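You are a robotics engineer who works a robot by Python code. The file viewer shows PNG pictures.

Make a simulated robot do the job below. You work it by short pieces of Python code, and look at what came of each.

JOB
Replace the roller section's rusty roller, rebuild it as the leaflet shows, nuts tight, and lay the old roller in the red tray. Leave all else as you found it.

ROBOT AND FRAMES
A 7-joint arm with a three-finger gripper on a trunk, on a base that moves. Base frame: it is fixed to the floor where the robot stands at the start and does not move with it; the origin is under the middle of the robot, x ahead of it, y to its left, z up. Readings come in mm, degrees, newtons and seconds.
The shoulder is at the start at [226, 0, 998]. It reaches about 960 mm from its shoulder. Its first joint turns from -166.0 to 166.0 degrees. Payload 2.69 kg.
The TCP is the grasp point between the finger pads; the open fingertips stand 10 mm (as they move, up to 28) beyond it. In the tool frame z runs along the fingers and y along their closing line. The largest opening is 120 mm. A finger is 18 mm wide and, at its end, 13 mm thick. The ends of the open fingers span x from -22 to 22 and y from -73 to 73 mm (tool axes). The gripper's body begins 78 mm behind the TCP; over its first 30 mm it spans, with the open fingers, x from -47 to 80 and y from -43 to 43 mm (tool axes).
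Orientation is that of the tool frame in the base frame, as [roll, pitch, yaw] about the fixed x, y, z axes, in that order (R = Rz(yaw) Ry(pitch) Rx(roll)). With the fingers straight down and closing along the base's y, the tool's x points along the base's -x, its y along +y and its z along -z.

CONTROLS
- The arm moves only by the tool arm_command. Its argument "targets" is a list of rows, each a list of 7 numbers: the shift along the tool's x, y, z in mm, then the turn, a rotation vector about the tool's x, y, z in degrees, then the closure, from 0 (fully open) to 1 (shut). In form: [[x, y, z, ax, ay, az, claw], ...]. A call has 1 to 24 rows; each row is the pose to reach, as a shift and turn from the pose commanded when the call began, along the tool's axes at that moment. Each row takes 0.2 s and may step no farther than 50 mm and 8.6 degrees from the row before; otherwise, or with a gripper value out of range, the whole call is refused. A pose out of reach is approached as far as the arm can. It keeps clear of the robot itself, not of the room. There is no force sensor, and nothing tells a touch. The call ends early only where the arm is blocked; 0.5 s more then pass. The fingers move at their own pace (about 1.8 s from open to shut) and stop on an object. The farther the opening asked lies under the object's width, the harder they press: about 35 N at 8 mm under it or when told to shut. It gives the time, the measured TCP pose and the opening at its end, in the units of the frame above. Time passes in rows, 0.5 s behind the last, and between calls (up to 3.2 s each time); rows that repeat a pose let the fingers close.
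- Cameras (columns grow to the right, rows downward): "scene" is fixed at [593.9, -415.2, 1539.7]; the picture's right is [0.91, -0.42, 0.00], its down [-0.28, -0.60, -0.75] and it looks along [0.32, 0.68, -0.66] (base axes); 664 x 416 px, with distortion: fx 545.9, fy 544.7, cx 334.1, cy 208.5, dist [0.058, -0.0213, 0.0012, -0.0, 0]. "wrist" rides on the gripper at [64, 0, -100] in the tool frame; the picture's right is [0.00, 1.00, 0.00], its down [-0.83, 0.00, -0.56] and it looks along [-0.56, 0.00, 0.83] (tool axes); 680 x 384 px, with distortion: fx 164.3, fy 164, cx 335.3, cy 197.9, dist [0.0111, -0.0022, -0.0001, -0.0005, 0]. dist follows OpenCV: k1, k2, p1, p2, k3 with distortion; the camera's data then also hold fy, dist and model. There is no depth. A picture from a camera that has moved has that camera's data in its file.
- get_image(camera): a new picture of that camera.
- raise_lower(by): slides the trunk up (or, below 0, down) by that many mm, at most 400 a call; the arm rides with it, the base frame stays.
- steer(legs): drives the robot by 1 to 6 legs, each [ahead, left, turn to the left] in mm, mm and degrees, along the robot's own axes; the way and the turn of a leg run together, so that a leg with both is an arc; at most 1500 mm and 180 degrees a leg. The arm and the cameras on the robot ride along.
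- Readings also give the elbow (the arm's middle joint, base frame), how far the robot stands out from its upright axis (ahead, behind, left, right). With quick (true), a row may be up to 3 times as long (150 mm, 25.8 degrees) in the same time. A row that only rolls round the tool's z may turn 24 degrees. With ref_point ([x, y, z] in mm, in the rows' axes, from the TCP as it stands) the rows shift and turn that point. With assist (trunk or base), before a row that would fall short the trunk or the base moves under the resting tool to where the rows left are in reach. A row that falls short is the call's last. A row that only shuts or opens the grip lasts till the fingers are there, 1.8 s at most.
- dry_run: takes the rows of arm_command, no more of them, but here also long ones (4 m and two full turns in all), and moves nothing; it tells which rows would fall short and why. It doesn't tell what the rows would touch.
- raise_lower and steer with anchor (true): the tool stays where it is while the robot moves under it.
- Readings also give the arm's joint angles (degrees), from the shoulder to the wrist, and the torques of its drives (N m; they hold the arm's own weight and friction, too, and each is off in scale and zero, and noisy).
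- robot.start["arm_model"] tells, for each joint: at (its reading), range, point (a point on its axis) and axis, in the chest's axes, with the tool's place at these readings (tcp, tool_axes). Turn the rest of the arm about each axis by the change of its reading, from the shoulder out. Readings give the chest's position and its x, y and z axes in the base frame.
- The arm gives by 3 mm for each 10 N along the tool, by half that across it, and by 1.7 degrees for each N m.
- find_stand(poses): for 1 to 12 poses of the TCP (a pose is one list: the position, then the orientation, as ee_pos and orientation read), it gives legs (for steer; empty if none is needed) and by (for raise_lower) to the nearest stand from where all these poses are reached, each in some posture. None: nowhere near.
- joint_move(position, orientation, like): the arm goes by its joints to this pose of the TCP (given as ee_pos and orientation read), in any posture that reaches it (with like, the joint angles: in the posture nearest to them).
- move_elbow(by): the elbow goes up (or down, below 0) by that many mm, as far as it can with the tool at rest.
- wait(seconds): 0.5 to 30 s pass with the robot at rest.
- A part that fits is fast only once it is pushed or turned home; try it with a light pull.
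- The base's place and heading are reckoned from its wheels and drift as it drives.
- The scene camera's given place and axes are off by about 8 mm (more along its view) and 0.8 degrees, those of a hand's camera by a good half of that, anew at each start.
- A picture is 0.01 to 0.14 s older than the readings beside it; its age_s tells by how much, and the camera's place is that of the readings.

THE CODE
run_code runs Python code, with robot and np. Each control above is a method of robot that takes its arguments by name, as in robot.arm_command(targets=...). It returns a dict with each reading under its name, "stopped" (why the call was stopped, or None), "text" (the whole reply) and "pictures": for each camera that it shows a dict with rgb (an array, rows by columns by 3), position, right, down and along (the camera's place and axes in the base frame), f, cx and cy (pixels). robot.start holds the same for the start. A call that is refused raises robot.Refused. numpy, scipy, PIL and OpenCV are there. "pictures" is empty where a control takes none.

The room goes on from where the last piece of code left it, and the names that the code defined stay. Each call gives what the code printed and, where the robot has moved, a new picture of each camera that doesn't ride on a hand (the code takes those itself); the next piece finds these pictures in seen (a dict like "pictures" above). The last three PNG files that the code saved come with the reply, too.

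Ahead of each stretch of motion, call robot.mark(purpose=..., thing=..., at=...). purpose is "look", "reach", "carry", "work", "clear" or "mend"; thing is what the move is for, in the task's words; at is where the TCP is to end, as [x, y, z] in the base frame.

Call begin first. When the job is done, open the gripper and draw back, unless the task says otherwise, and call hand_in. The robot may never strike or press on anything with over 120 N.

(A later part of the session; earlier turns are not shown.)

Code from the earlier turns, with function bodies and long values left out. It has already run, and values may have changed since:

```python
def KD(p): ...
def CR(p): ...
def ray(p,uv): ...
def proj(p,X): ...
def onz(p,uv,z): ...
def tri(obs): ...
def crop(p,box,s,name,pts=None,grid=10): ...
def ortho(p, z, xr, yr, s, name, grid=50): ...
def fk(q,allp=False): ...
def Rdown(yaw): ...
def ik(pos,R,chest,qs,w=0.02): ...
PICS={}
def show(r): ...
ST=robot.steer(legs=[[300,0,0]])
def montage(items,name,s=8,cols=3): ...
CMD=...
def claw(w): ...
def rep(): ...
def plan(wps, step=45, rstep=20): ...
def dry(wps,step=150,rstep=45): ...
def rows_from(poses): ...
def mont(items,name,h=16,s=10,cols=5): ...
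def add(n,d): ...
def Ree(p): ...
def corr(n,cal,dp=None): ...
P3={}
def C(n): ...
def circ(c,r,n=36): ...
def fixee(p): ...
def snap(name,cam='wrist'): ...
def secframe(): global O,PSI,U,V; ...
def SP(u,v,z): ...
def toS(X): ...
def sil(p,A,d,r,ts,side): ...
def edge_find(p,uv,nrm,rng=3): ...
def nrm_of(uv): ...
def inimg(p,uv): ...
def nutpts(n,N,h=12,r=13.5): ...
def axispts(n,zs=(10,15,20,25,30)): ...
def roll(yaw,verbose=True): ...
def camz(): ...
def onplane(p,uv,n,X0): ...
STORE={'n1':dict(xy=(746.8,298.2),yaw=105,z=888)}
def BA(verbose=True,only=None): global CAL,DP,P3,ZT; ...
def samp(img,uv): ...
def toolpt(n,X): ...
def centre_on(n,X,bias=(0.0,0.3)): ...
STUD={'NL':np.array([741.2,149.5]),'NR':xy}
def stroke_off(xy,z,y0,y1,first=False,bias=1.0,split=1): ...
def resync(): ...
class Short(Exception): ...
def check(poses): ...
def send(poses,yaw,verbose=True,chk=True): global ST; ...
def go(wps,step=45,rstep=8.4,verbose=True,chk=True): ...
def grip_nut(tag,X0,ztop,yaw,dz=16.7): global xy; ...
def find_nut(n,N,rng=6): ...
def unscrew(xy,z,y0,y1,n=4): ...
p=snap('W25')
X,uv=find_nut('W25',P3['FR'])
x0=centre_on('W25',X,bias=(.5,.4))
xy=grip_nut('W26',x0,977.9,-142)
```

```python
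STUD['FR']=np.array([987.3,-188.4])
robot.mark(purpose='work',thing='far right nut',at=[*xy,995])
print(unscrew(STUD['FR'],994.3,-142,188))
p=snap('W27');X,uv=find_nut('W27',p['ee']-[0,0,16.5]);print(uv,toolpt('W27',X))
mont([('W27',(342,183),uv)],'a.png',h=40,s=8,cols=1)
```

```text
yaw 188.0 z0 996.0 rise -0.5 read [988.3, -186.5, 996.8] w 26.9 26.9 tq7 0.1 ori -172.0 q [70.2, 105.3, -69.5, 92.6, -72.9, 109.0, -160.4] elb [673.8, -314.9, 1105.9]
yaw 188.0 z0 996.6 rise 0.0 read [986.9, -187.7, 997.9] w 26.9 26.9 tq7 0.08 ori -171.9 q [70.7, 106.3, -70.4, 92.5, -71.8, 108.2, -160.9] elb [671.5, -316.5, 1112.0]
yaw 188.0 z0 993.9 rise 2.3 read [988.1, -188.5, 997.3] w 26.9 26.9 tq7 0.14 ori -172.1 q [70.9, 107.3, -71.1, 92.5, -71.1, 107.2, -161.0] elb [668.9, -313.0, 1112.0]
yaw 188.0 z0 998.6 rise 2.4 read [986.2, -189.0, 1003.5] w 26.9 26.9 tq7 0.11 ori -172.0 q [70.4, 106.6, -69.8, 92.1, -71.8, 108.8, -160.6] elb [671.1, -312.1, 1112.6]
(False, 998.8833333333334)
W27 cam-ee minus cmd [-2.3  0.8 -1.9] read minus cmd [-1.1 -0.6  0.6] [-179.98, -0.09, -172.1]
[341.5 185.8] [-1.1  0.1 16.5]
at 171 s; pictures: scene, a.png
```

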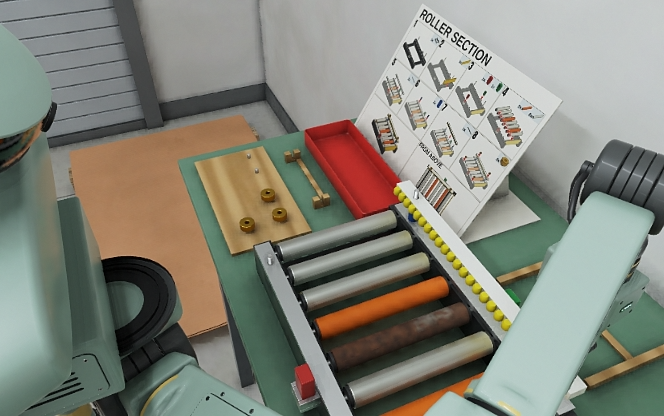

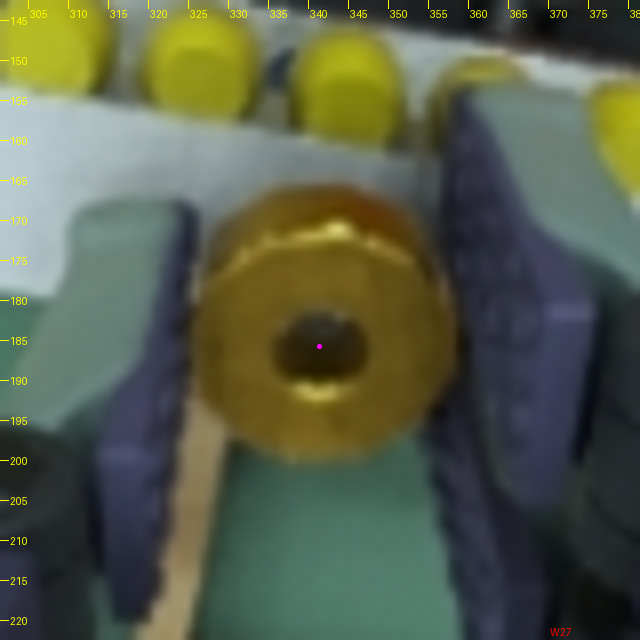

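```python
robot.mark(purpose='carry',thing='far right nut',at=[745,365,887])
go([((*STUD['FR'],1010),186,None,8)],verbose=False);e=(camz()+np.array(ST['ee_pos']))/2-CMD['p'];print(e);assert e[2]>-3.5
go([((*STUD['FR'],1035),180,None,14),((900,-30,1030),155,None),((780,270,975),115,None),((748,355,935),98,None),((745,365,910),92,None),((745,365,894),90,None,10),((745,365,885.5),90,None,5)])
p=snap('W28');X,uv=find_nut('W28',p['ee']-[0,0,16]);print(X,uv,toolpt('W28',X))
crop(p,(0,0,680,384),2,'a.png',grid=50)
mont([('W14',(78,133)),('W19',(361,283)),('W1',(282,216)),('S0',(512,297)),('W2',(545,82)),('W21',(358,60))],'b.png',h=30,s=8,cols=3)
```

```text
[-0.8  0.4 -0.5]
t 176.7 ee [744.1, 365.2, 887.7] [-180.0, 0.0, 90.2] w 26.9 | err [-0.9  0.2  2.2] [-0.0, 0.0, 0.2] 
   q [1.3, 110.4, -82.9, 115.5, -68.7, 87.4, 24.5] tq [-0.08, 13.98, 7.64, -1.64, -0.09, -0.35, 0.14] elb [865.4, 24.4, 1125.9] ch 997.8
W28 cam-ee minus cmd [-1.7  1.1  1.1] read minus cmd [-0.9  0.2  2.2] [179.99, -0.05, 90.09]
[742.8 364.6 870.6] [340.7 186.6] [-1.5 -0.5 16. ]
at 177 s; pictures: scene, a.png, b.png
```

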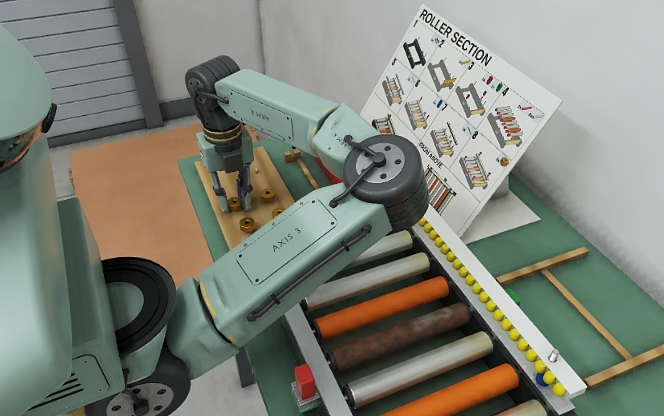

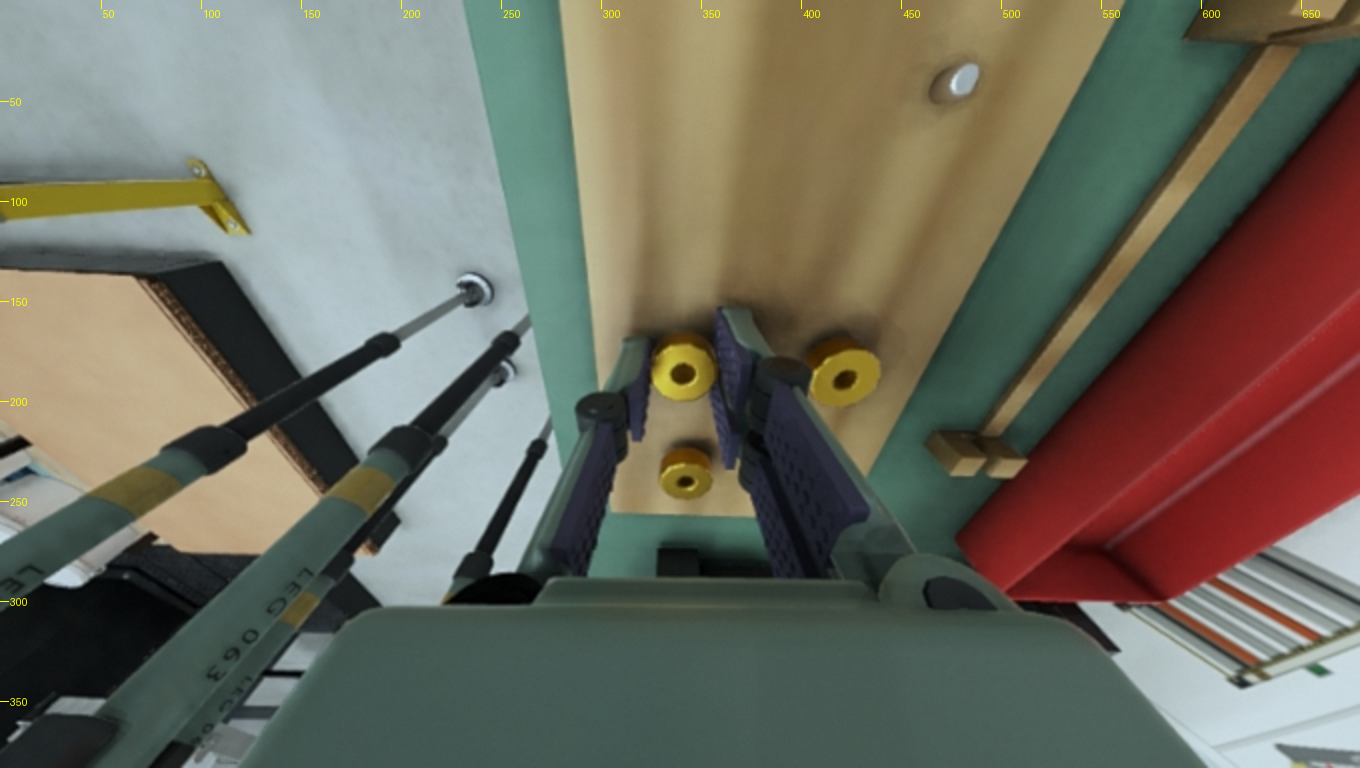

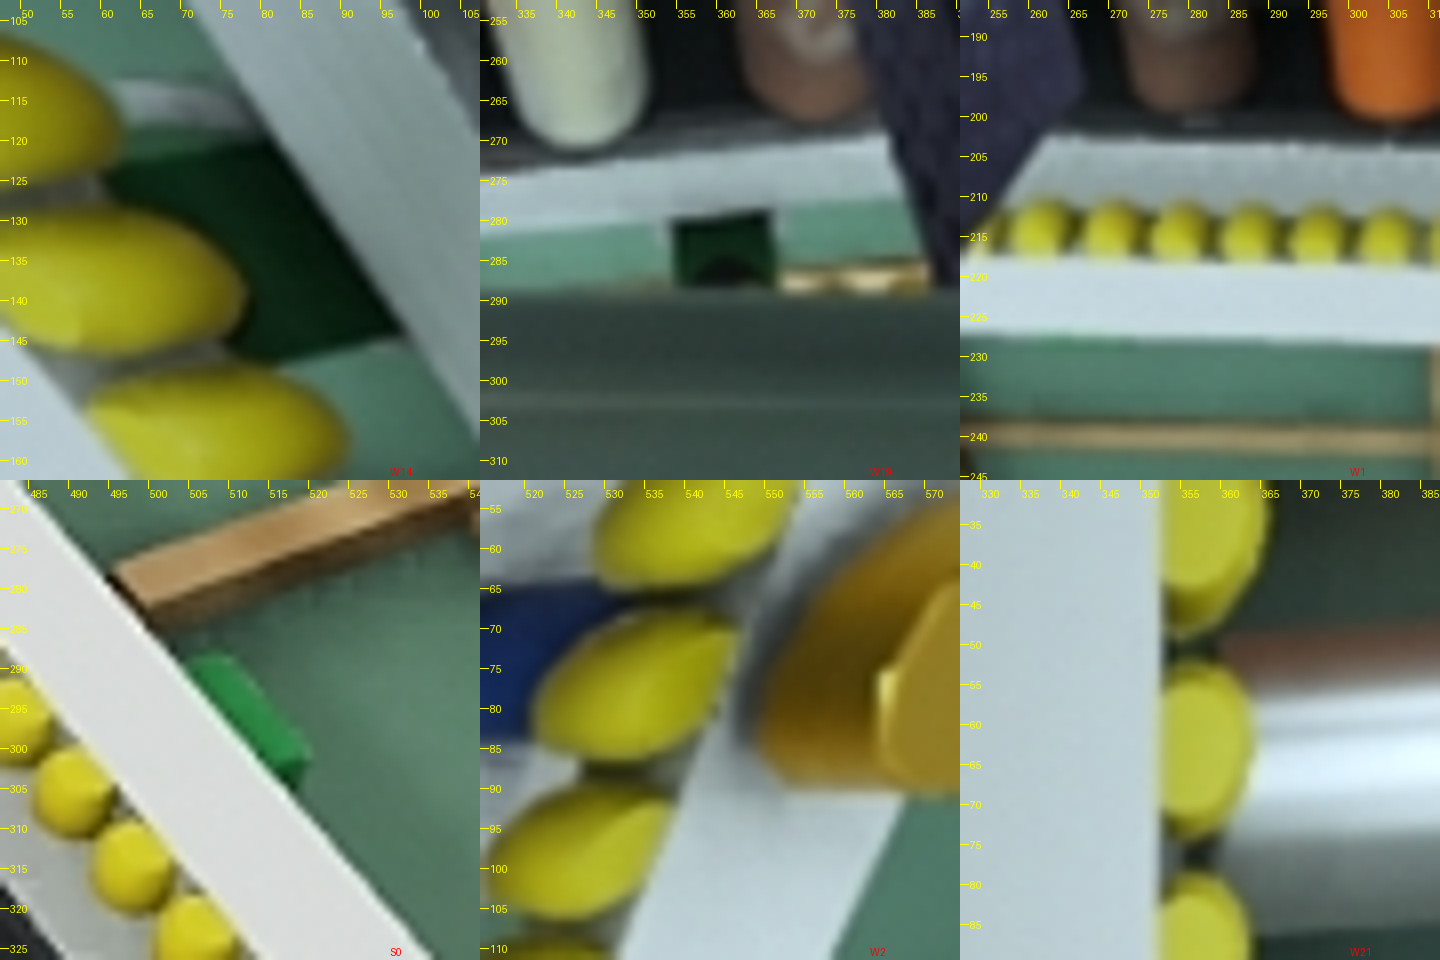

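```python
STORE['n4']=dict(xy=(743.5,364.2),yaw=90,z=887)
add('W28',{'pinA':(482,39.5)})
add('W26b',{'FR':(342.1,184.2)});add('W26a',{'FR':(340.5,182.1)});add('W25',{'FR':(342.8,171.3)});add('W22a',{'FL':(341,184.6)});add('W22b',{'FL':(342,186.2)})
BA(only=['NL','NR','FL','FR','pinA','pinB','railLi','railLo']);secframe();print(O,PSI)
print('green',[toS(onz(C('S0'),uv,944)) for uv in((505.5,288.5),(509.5,287.7),(520,300.5))])
print('red',[toS(onz(C('W19'),uv,944)) for uv in((314,115),(345,108),(348,130),(318,135))])
print('redbr',[toS(onz(C('W19'),uv,900)) for uv in((313,103),(346,96))])
robot.mark(purpose='clear',thing='far right nut',at=[748,360,925])
go([((744.5,365,887),None,None),(None,None,claw(44)),((748,360,925),None,None,20)],verbose=False)
G=SP(127.5-4.3,0,978.3)
robot.mark(purpose='reach',thing='guide rail',at=G.tolist())
go([((830,230,1000),None,claw(52)),(G+[-15,25,50],90+PSI,None),(G+[0,0,30],None,None,20)])
p=snap('W29');crop(p,(0,0,680,384),2,'a.png',grid=50)
```

```text
cost 46.2 w [-5.12, -1.84, -0.44, -0.5, 0.02, -0.38, -0.13] zt {'W3': np.float64(27.7), 'W1': np.float64(11.1), 'W2': np.float64(24.5)}
NL [740.9 149.7 930.6] [0.3 0.3 0.7]
FL [996.3 142.4 978.2] [0.4 0.4 0.8]
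FR [ 986.9 -187.4  978.2] [0.6 0.5 0.9]
NR [ 731.5 -179.8  930.6] [0.4 0.4 0.7]
pinA [816.4 452.2 863. ] [0.5 0.6 0.9]
pinB [817.9 507.1 863. ] [0.7 1.3 1. ]
railLi [985.1 188.4 961.6] [0.6 0.9 1.2]
railLo [1010.4  187.8  961.5] [0.7 1.  1.2]
{'W19': {'nbarRo': [0.1, -1.0]}}
[863.9 -18.8   0. ] -1.6251367556877967
green [array([156.4, -42. , 944. ]), array([162.5, -43. , 944. ]), array([161.5, -67.5, 944. ])]
red [array([-161.9,  -67.1,  944. ]), array([-162.3,  -41.6,  944. ]), array([-145.6,  -41.5,  944. ]), array([-146.2,  -67.6,  944. ])]
redbr [array([-167.8,  -71.4,  900. ]), array([-167.8,  -37.7,  900. ])]
t 181.4 ee [986.9, -21.1, 1007.7] [-179.8, 0.3, 88.2] w 51.4 | err [-0.1  1.2 -0.6] [-0.29, 0.21, -0.18] 
   q [55.0, 108.4, -68.2, 98.7, -67.4, 107.7, -37.7] tq [0.39, 18.02, 10.31, -2.37, 0.09, -0.02, 0.15] elb [745.2, -260.7, 1124.6] ch 995.5
W29 cam-ee minus cmd [-1.   2.1 -0.1] read minus cmd [-0.1  1.2 -0.6] [-179.82, 0.17, 88.12]
at 181 s; pictures: scene, a.png
```

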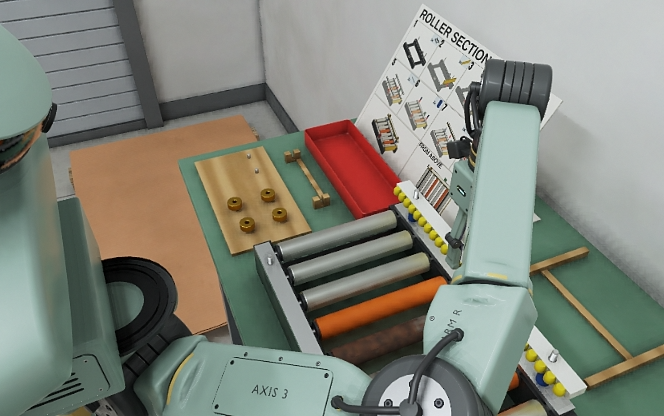

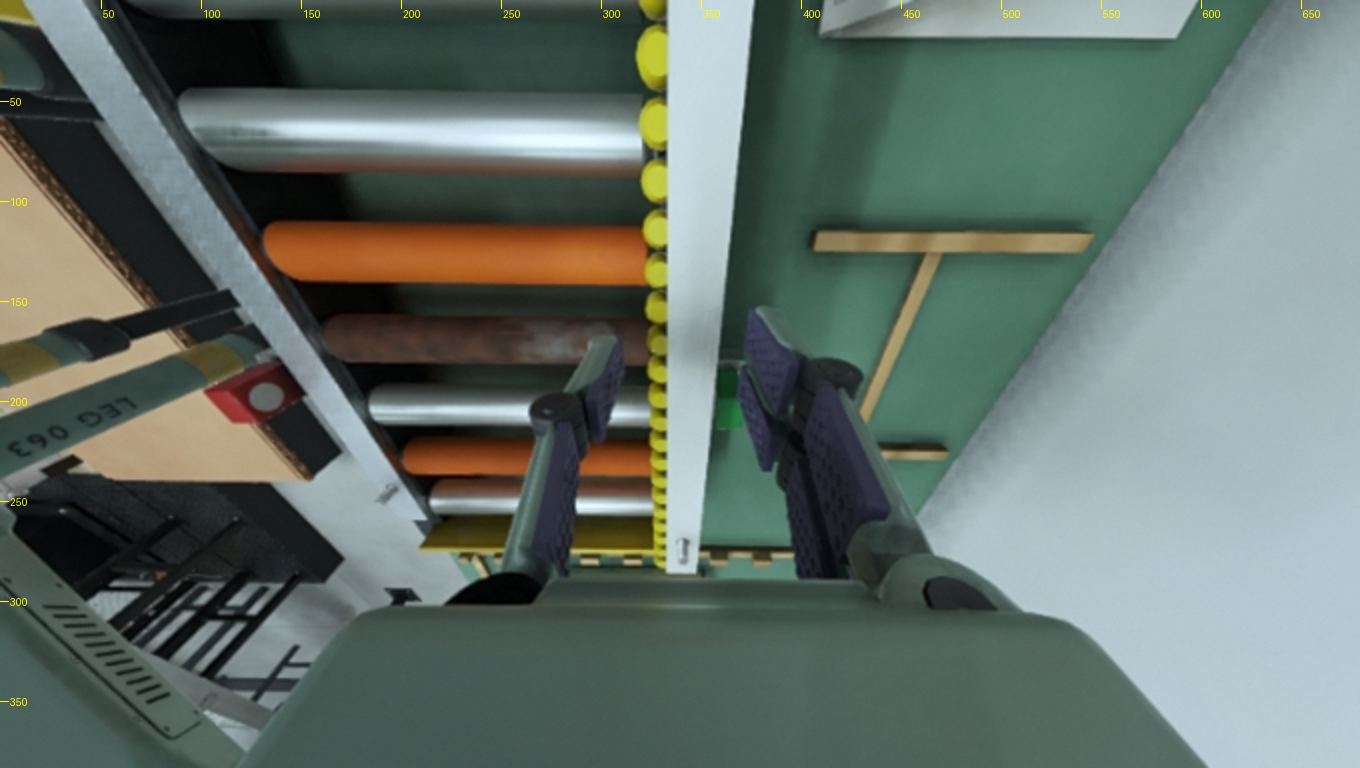

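```python
def line_pts(p,A,B,n=20,rng=3):
    X=np.linspace(A,B,n);uv=proj(p,X);nr=nrm_of(uv);m=inimg(p,uv);q,g=edge_find(p,uv[m],nr[m],rng);return q[g>5]
p=C('W29')
for u0 in(115,140):
    q=line_pts(p,SP(u0,-130,961.5),SP(u0,95,961.5),24);S=np.array([toS(x) for x in onz(p,q,961.5)]);c=np.polyfit(S[:,1],S[:,0],1);print(u0,len(q),np.round(c[1],2),np.round(np.degrees(c[0]),2),np.round(S[:,0]-np.polyval(c,S[:,1]),1))
print([toS(onz(p,uv,956)) for uv in((319.3,61.5),(320,90),(320.8,114),(321.6,135))])
print('H',[onz(p,uv,860.8) for uv in((406,121),(543,121.5),(473,228))])
crop(p,(300,90,400,300),6,'a.png',pts=axispts('W29',(30,46,58)))
```

```text
115 24 114.81 0.33 [-0.1 -0.1 -0.1 -0.  -0.1  0.3  0.1 -0.  -0.2 -0.2  0.  -0.1  0.2  0.3  0.2  0.1  0.2  0.2  0.  -0.  -0.1 -0.1 -0.2 -0.2]
140 24 140.17 0.21 [-0.1 -0.  -0.   0.1 -0.1  0.3 -0.2  0.2  0.4 -0.   0.1  0.  -0.2 -0.3 -0.2  0.1 -0.2 -0.  -0.   0.1 -0.  -0.1  0.1  0.1]
[array([105.1,  81.8, 956. ]), array([104.8,  65. , 956. ]), array([104.7,  48.5, 956. ]), array([104.6,  31.9, 956. ])]
H [array([1077.6,    3.5,  860.8]), array([1262.5,   -1.8,  860.8]), array([1258.8, -202.6,  860.8])]
at 181 s; pictures: a.png
```

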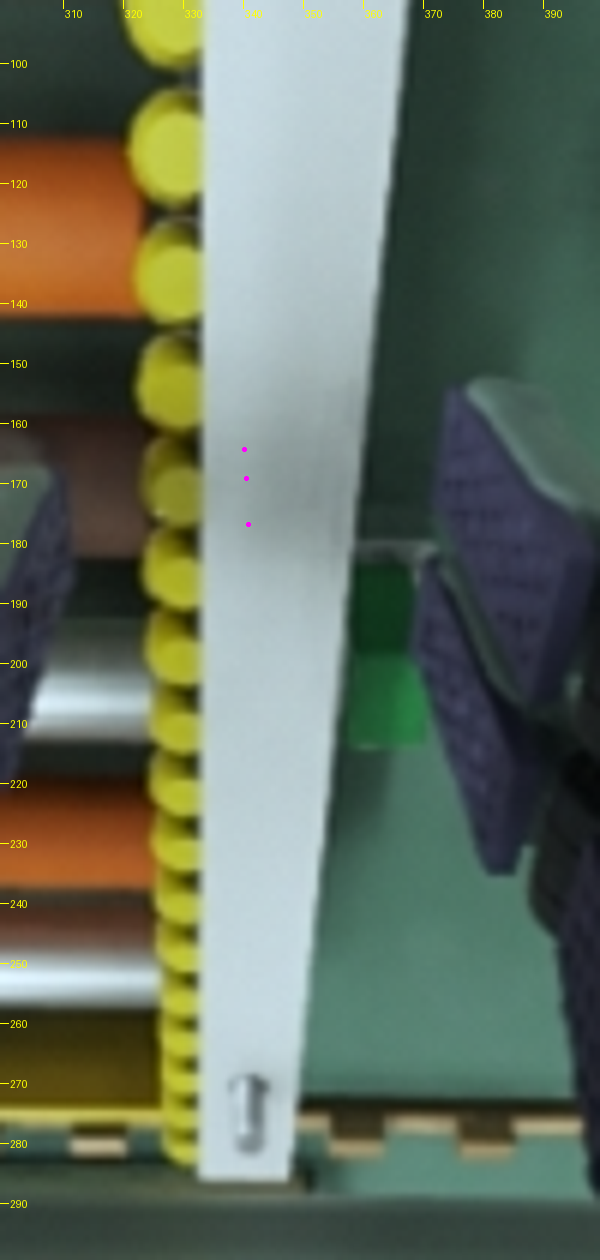

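```python
print(toS(PICS['W29']['ee']))
G=SP(123.3,-1.0,978.3)
go([(G,None,claw(48),12),(None,None,1.0)])
p=snap('W30');crop(p,(0,0,680,384),2,'a.png',grid=50);crop(p,(290,130,400,300),7,'b.png')
SEAT={'rail':dict(p=CMD['p'].copy(),yaw=CMD['yaw'],pic='W30')}
```

```text
[ 122.2    2.1 1008.2]
t 183.2 ee [987.8, -21.4, 978.7] [-179.9, 0.3, 88.2] w 34.4 | err [0.7 1.9 0.4] [-0.3, 0.11, -0.18] 
   q [56.0, 106.1, -70.1, 101.8, -69.5, 105.5, -37.1] tq [0.13, 17.81, 10.69, -1.82, 0.25, 0.14, 0.15] elb [744.6, -268.0, 1106.2] ch 995.5
W30 cam-ee minus cmd [-1.9  1.8 -0.7] read minus cmd [0.7 1.9 0.4] [180.0, 0.15, 88.08]
at 183 s; pictures: scene, a.png, b.png
```

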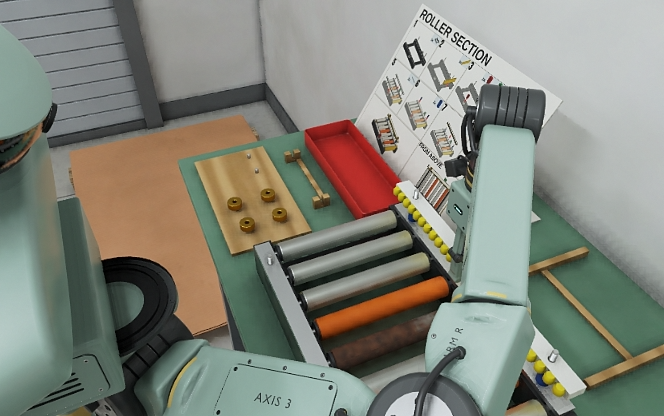

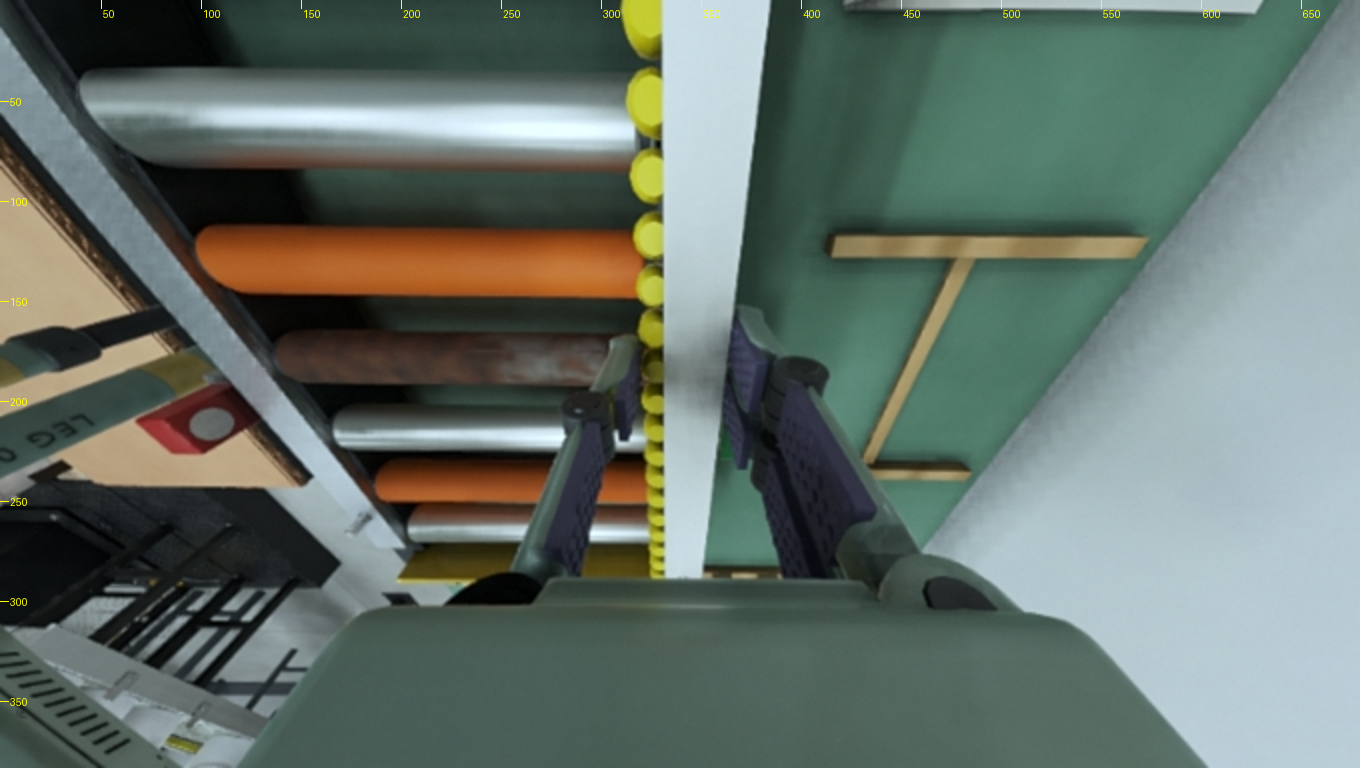

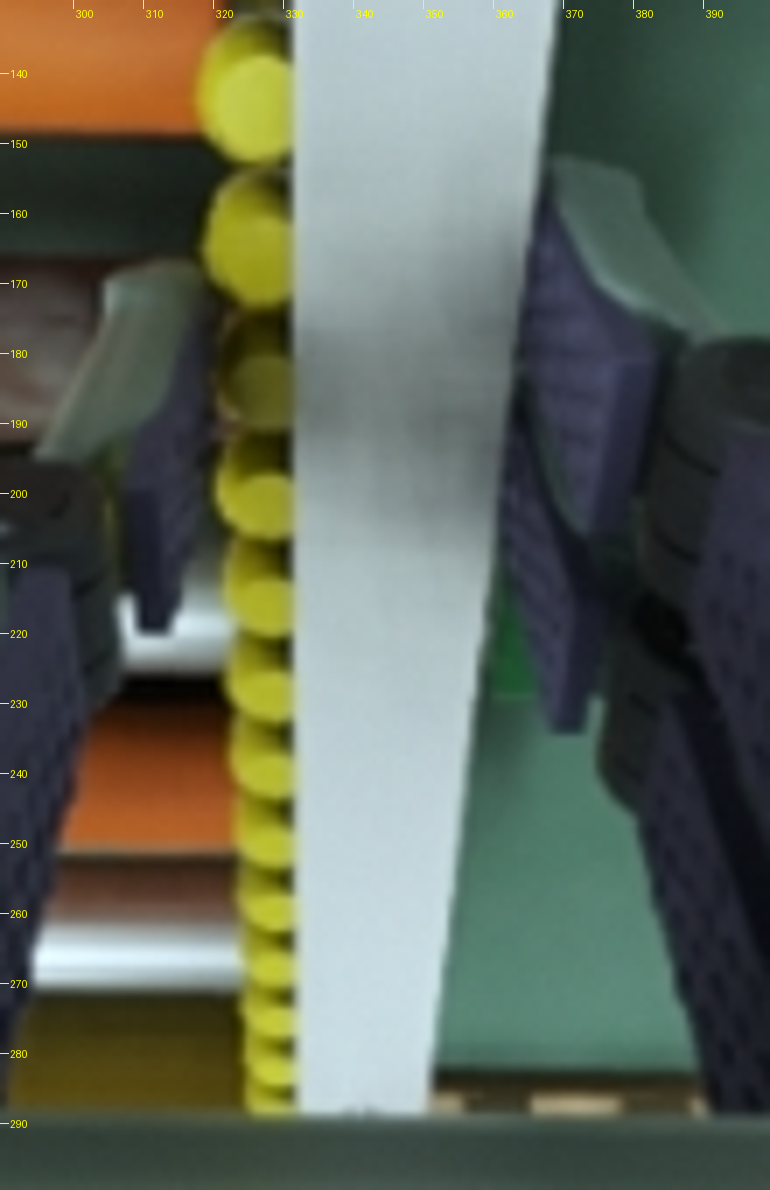

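```python
print('leaf',onz(C('W21'),(294.5,116),848),onz(C('W21'),(172,121.5),848),onz(C('W29'),(409,18.5),848),onz(C('W29'),(588,19),848),onz(C('S0'),(540,219),848))
print('rack',[onz(C('W25'),uv,848) for uv in((165,147),(229,2),(50,68))])
robot.mark(purpose='carry',thing='guide rail',at=[1200,-130,892])
go([(G+[0,0,8],None,None,4)]);e=(camz()+np.array(ST['ee_pos']))/2-CMD['p'];assert e[2]>-3.5
go([(G+[0,0,48],None,None,10)])
p=snap('W31');crop(p,(0,0,680,384),2,'a.png',grid=50)
```

```text
leaf [1061.9  106.9  848. ] [1253.5  100.2  848. ] [1062.8  103.4  848. ] [1256.1   98.5  848. ] [1253.3  100.7  848. ]
rack [array([1205. , -386.4,  848. ]), array([ 971.4, -380.6,  848. ]), array([1194.4, -525.4,  848. ])]
t 184.0 ee [987.4, -22.1, 985.7] [-179.9, 0.1, 88.2] w 34.4 | err [ 0.3  1.2 -0.6] [-0.1, 0.1, -0.17] 
   q [56.0, 106.5, -69.5, 101.2, -69.0, 105.9, -37.4] tq [1.42, 18.41, 11.43, -1.62, 0.4, 0.94, 0.15] elb [744.2, -266.9, 1111.4] ch 995.4
t 185.3 ee [986.6, -23.8, 1026.7] [-179.8, 0.1, 88.2] w 34.4 | err [-0.5 -0.5  0.4] [-0.09, 0.2, -0.18] 
   q [54.9, 109.7, -66.9, 96.5, -66.4, 109.3, -38.8] tq [-0.06, 18.8, 10.8, -2.62, 0.13, 0.17, 0.04] elb [744.6, -256.1, 1132.8] ch 995.5
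W31 cam-ee minus cmd [-0.6 -0.3  1.3] read minus cmd [-0.5 -0.5  0.4] [-179.93, 0.02, 88.18]
at 185 s; pictures: scene, a.png
```

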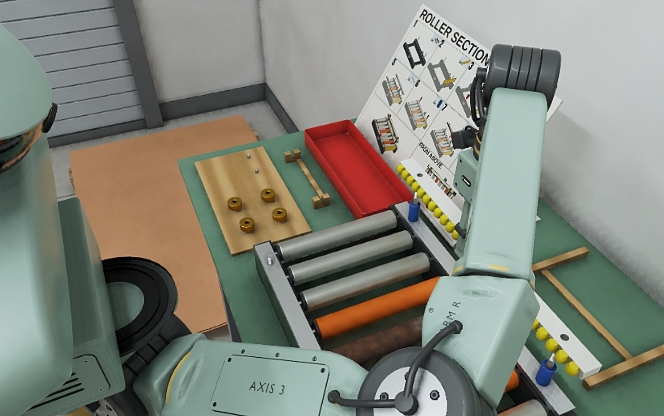

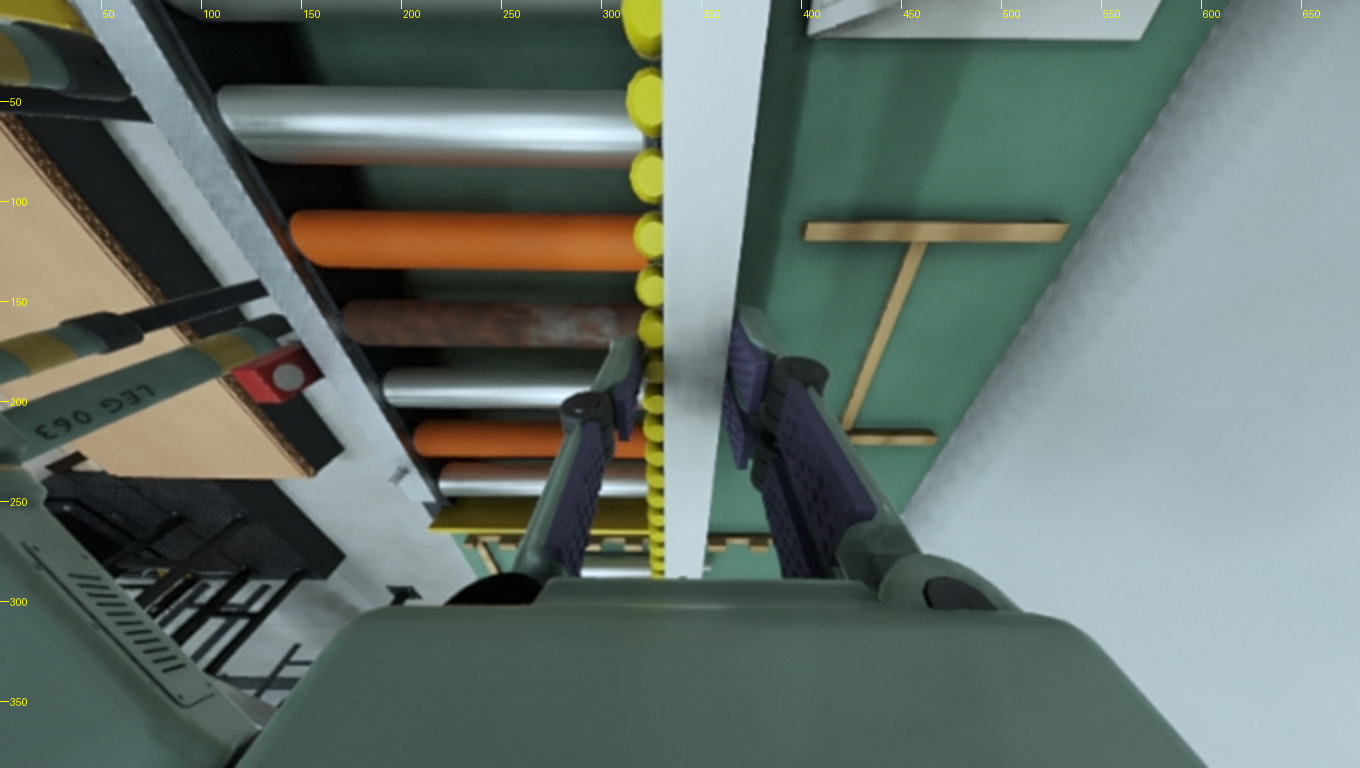

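```python
mont([('W30',(480,128)),('W30',(420,122)),('W30',(438,232)),('S0',(543,270)),('S0',(628,358)),('W21',(176,16))],'a.png',h=20,s=12,cols=3)
for x in(1210,1222,1232):
    ps,_=plan([((1040,-120,1026),None,None),((x-30,-130,960),None,None),((x,-130,915),None,None),((x,-130,888),None,None)]);print(x,check(ps))
```

```text
1210 (True, 'every row is in reach')
1222 (True, 'every row is in reach')
1232 (False, 'would fall short: row 9, 10 (row 9: the arm is stretched; short by 19.0 mm and 0.0 degrees; no clear posture reaches the last pose from here; it does with the base 100.0 mm ahead and 0.0 to the left; it does with the tool turned by [0.0, -15.0, 0.0] degrees about the base axes; with assist the robot looks for a place from which the rows are in reach)')
at 185 s; pictures: scene, a.png
```

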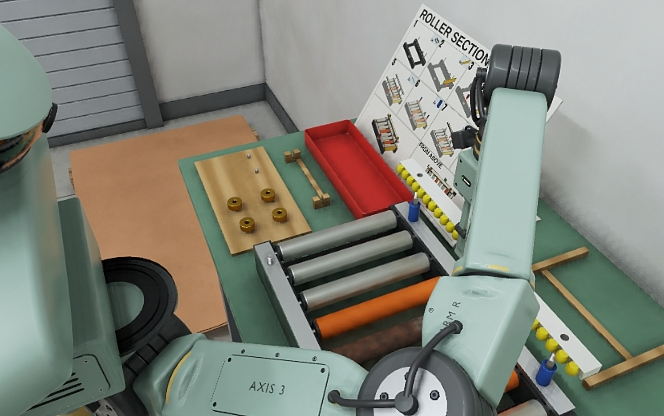

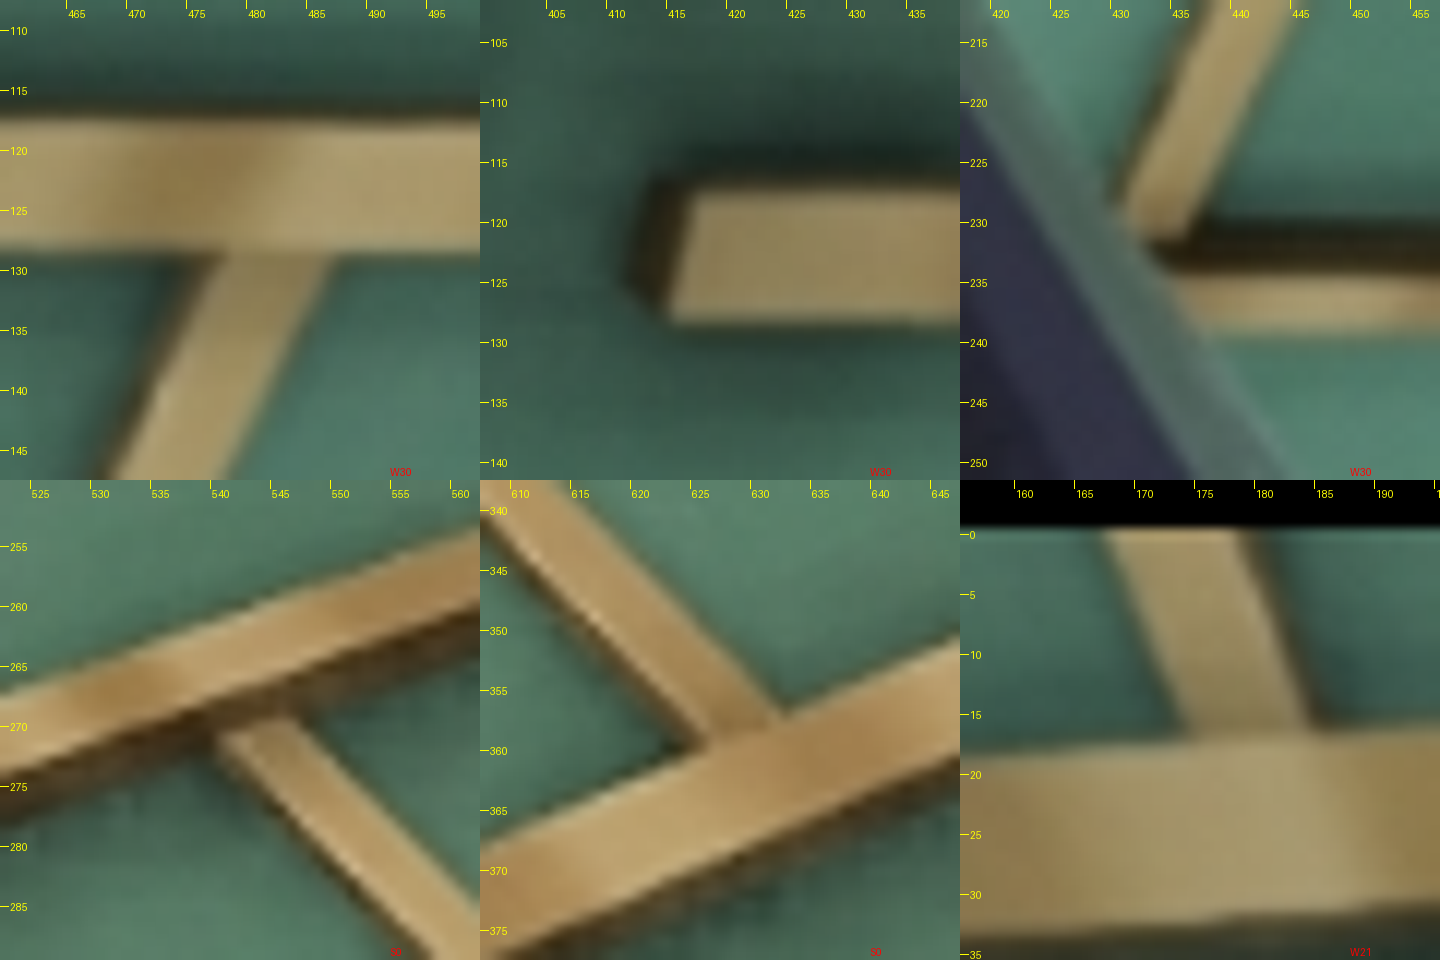

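```python
PR=np.array([1208,-130.])
go([((1005,-85,1030),None,None),((1045,-128,1020),None,None),((1170,-130,955),None,None),((*PR,920),None,None,30),((*PR,900),None,None,10),((*PR,891),None,None,4.5)])
p=snap('W32');crop(p,(0,0,680,384),2,'a.png',grid=50)
```

```text
t 188.5 ee [1208.8, -130.4, 891.1] [-179.9, 0.2, 88.1] w 34.4 | err [ 0.8 -0.4  0.1] [-0.2, 0.11, -0.28] 
   q [29.3, 100.4, -88.0, 37.4, -85.3, 99.6, -80.0] tq [0.83, 28.66, 7.82, 0.21, 0.14, -0.02, 0.05] elb [851.5, -148.2, 1067.9] ch 999.3
W32 cam-ee minus cmd [-1.1  0.8  0.8] read minus cmd [ 0.8 -0.4  0.1] [-179.87, 0.16, 88.23]
at 188 s; pictures: scene, a.png
```

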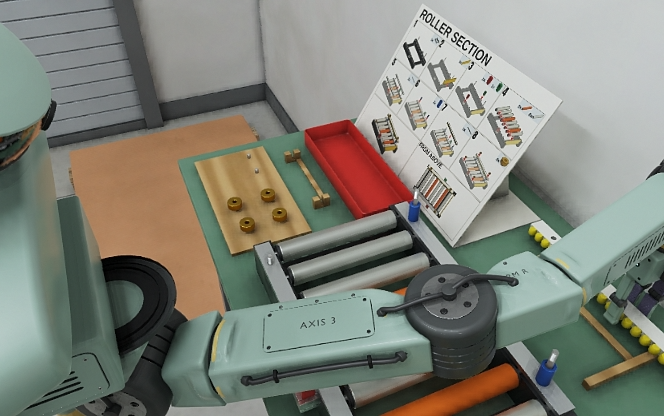

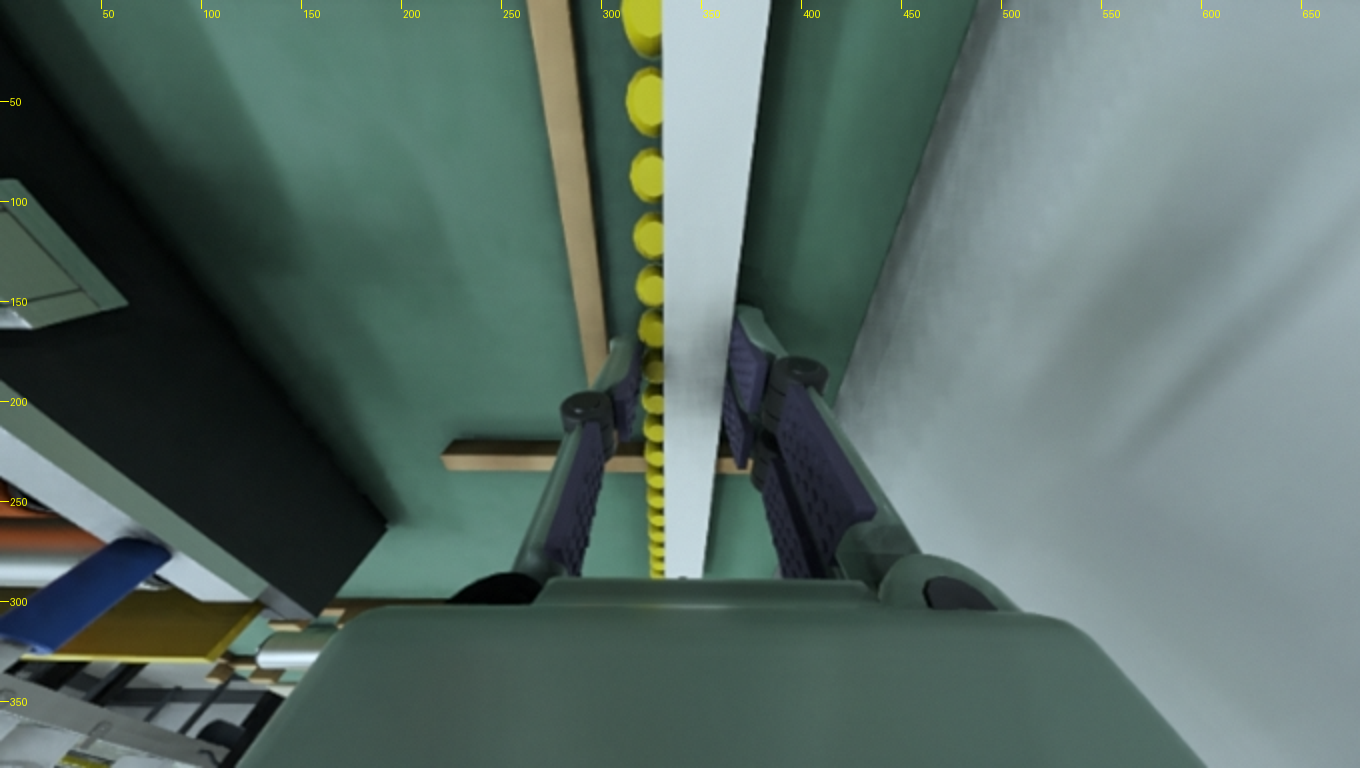

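```python
go([((*PR,887.5),None,None,4)])
p=snap('W33')
mont([('W32',(330,228)),('W33',(330,228))],'a.png',h=40,s=8,cols=2)
```

```text
t 188.9 ee [1208.7, -130.5, 891.1] [-180.0, 0.1, 88.2] w 34.4 | err [ 0.7 -0.5  3.6] [-0.1, 0.0, -0.17] 
   q [29.4, 100.3, -88.0, 37.6, -85.4, 99.5, -79.9] tq [0.19, 23.91, 5.82, 0.74, 0.03, 0.01, 0.2] elb [851.5, -148.2, 1067.9] ch 999.5
W33 cam-ee minus cmd [-2.2 -1.   3.4] read minus cmd [ 0.7 -0.5  3.6] [-179.98, 0.24, 88.25]
at 189 s; pictures: scene, a.png
```

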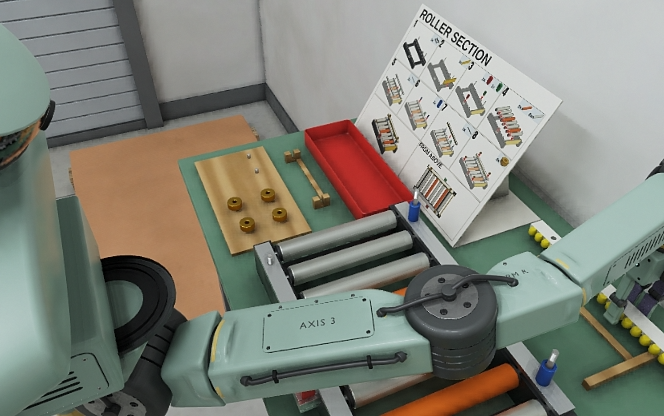

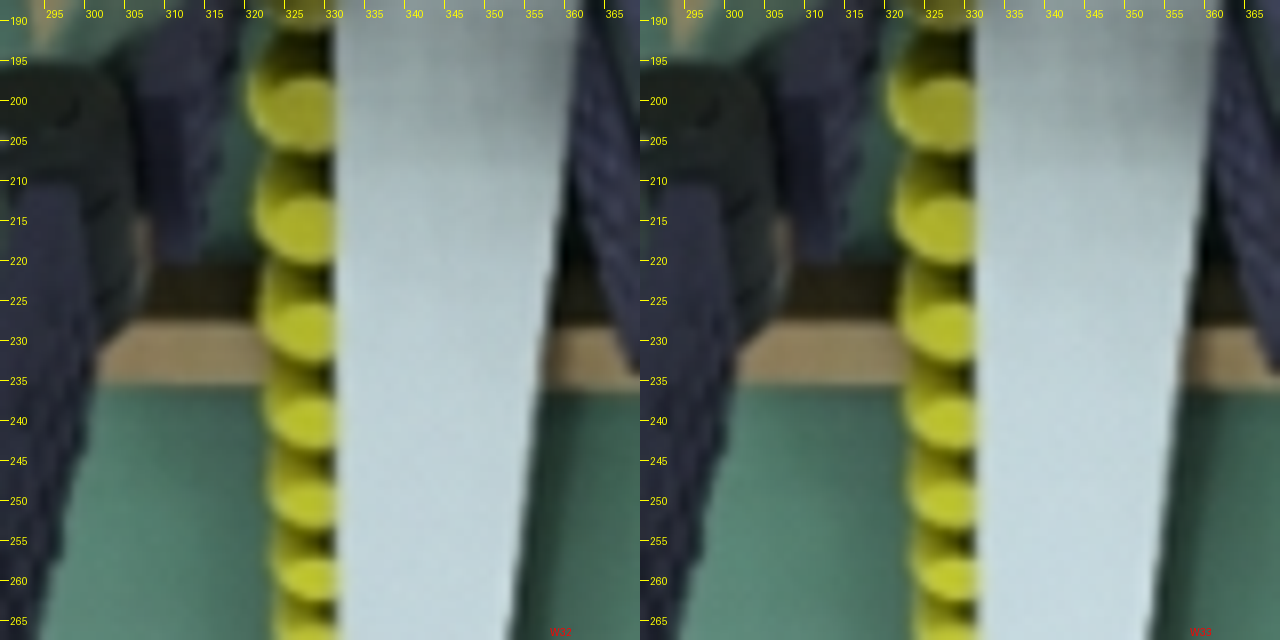

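```python
robot.mark(purpose='clear',thing='guide rail',at=[1200,-132,935])
go([((*PR,891),None,None),(None,None,claw(47))],verbose=False)
p=snap('W34');STORE['rail']=dict(p=CMD['p'].copy(),yaw=CMD['yaw'],pic='W34')
go([((1206,-130,918),None,None,14)],verbose=False)
FR=P3['FR'][:2];FL=P3['FL'][:2]
robot.mark(purpose='reach',thing='right blue spacer',at=[*FR,956])
go([((1160,-140,965),None,None),((1040,-178,1022),None,claw(36)),((*FR,1018),None,None,30),((*FR,990),None,None,20)])
p=snap('W35');crop(p,(0,0,680,384),2,'a.png',grid=50)
crop(p,(290,130,400,240),8,'b.png',pts=np.r_[axispts('W35',(12,42,75)),proj(C('W35'),np.r_[circ([*FR,978],3.2,12),circ([*FR,947.5],7.5,16)])])
```

```text
W34 cam-ee minus cmd [-2.2 -1.  -0.1] read minus cmd [ 0.7 -0.5  0.1] [-179.94, 0.23, 88.25]
t 193.1 ee [988.8, -188.2, 989.9] [179.9, 0.0, 88.2] w 36.1 | err [ 1.9 -0.8 -0.1] [-0.0, -0.1, -0.17] 
   q [71.2, 106.8, -71.8, 93.4, -71.6, 106.3, -61.1] tq [-0.03, 19.35, 10.79, -1.66, 0.14, 0.2, 0.05] elb [665.6, -316.5, 1112.4] ch 999.3
W35 cam-ee minus cmd [-1.2 -0.3 -1.2] read minus cmd [ 1.9 -0.8 -0.1] [179.87, 0.19, 88.16]
at 193 s; pictures: scene, a.png, b.png
```

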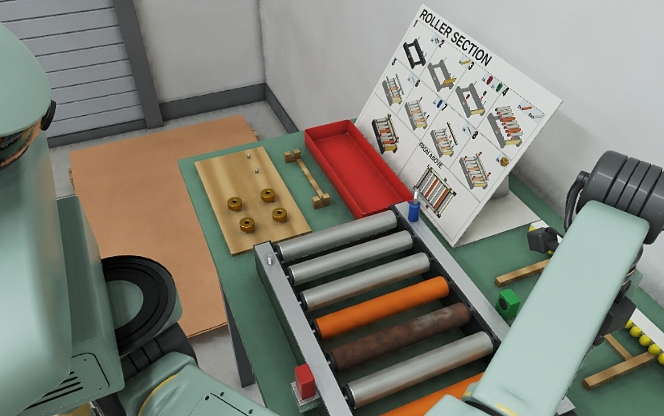

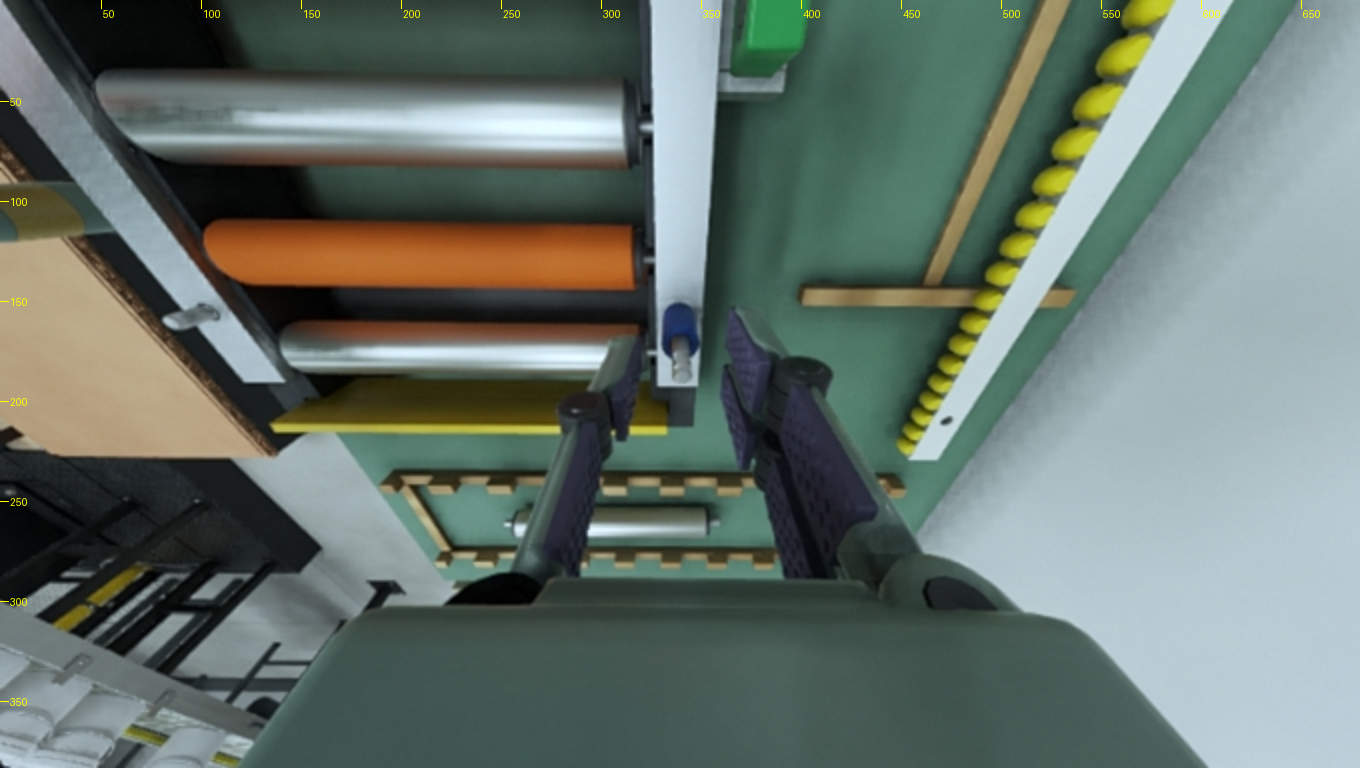

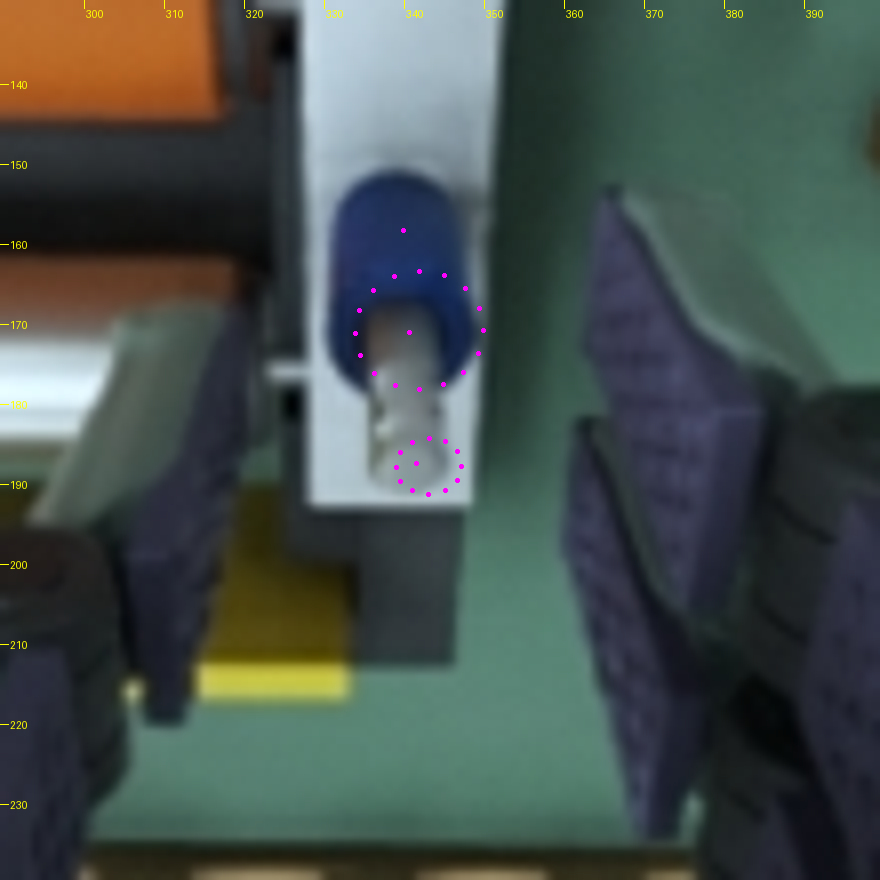

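```python
def tshift(dx,dy): return (CMD['p']+CMD['R']@np.array([dx,dy,0]))[:2]
xy=tshift(0,-1.0)
go([((*xy,955.7),None,claw(28),14),(None,None,1.0)])
p=snap('W36');SEAT['spR']=dict(p=CMD['p'].copy(),yaw=CMD['yaw'],pic='W36')
robot.mark(purpose='carry',thing='right blue spacer',at=[818,507,895])
go([((*xy,963),None,None,4)],verbose=False);e=(camz()+np.array(ST['ee_pos']))/2-CMD['p'];print(e);assert e[2]>-3.5
go([((*xy,1032),None,None,14)])
p=snap('W37')
mont([('W36',(342,190)),('W37',(342,190))],'a.png',h=40,s=8,cols=2)
```

```text
t 195.0 ee [987.5, -189.5, 955.4] [179.9, 0.0, 88.2] w 16.4 | err [ 1.6 -2.1 -0.3] [-0.0, -0.1, -0.17] 
   q [72.7, 105.5, -75.3, 96.8, -72.7, 102.2, -60.6] tq [0.12, 19.32, 11.34, -1.76, 0.03, 0.08, 0.13] elb [658.8, -321.0, 1103.5] ch 999.6
W36 cam-ee minus cmd [-0.2 -0.8 -2. ] read minus cmd [ 1.6 -2.1 -0.3] [179.83, 0.1, 88.22]
[ 0.4 -0.8  0.4]
t 197.2 ee [986.6, -187.7, 1030.6] [179.8, 0.1, 88.3] w 16.4 | err [ 0.7 -0.3 -1.4] [-0.11, -0.2, -0.07] 
   q [70.7, 111.2, -70.6, 89.4, -68.1, 108.2, -62.7] tq [0.12, 18.88, 10.17, -2.31, 0.04, 0.07, 0.11] elb [669.4, -302.6, 1135.0] ch 999.6
W37 cam-ee minus cmd [-0.4  0.8 -2.4] read minus cmd [ 0.7 -0.3 -1.4] [179.74, 0.16, 88.17]
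at 197 s; pictures: scene, a.png
```

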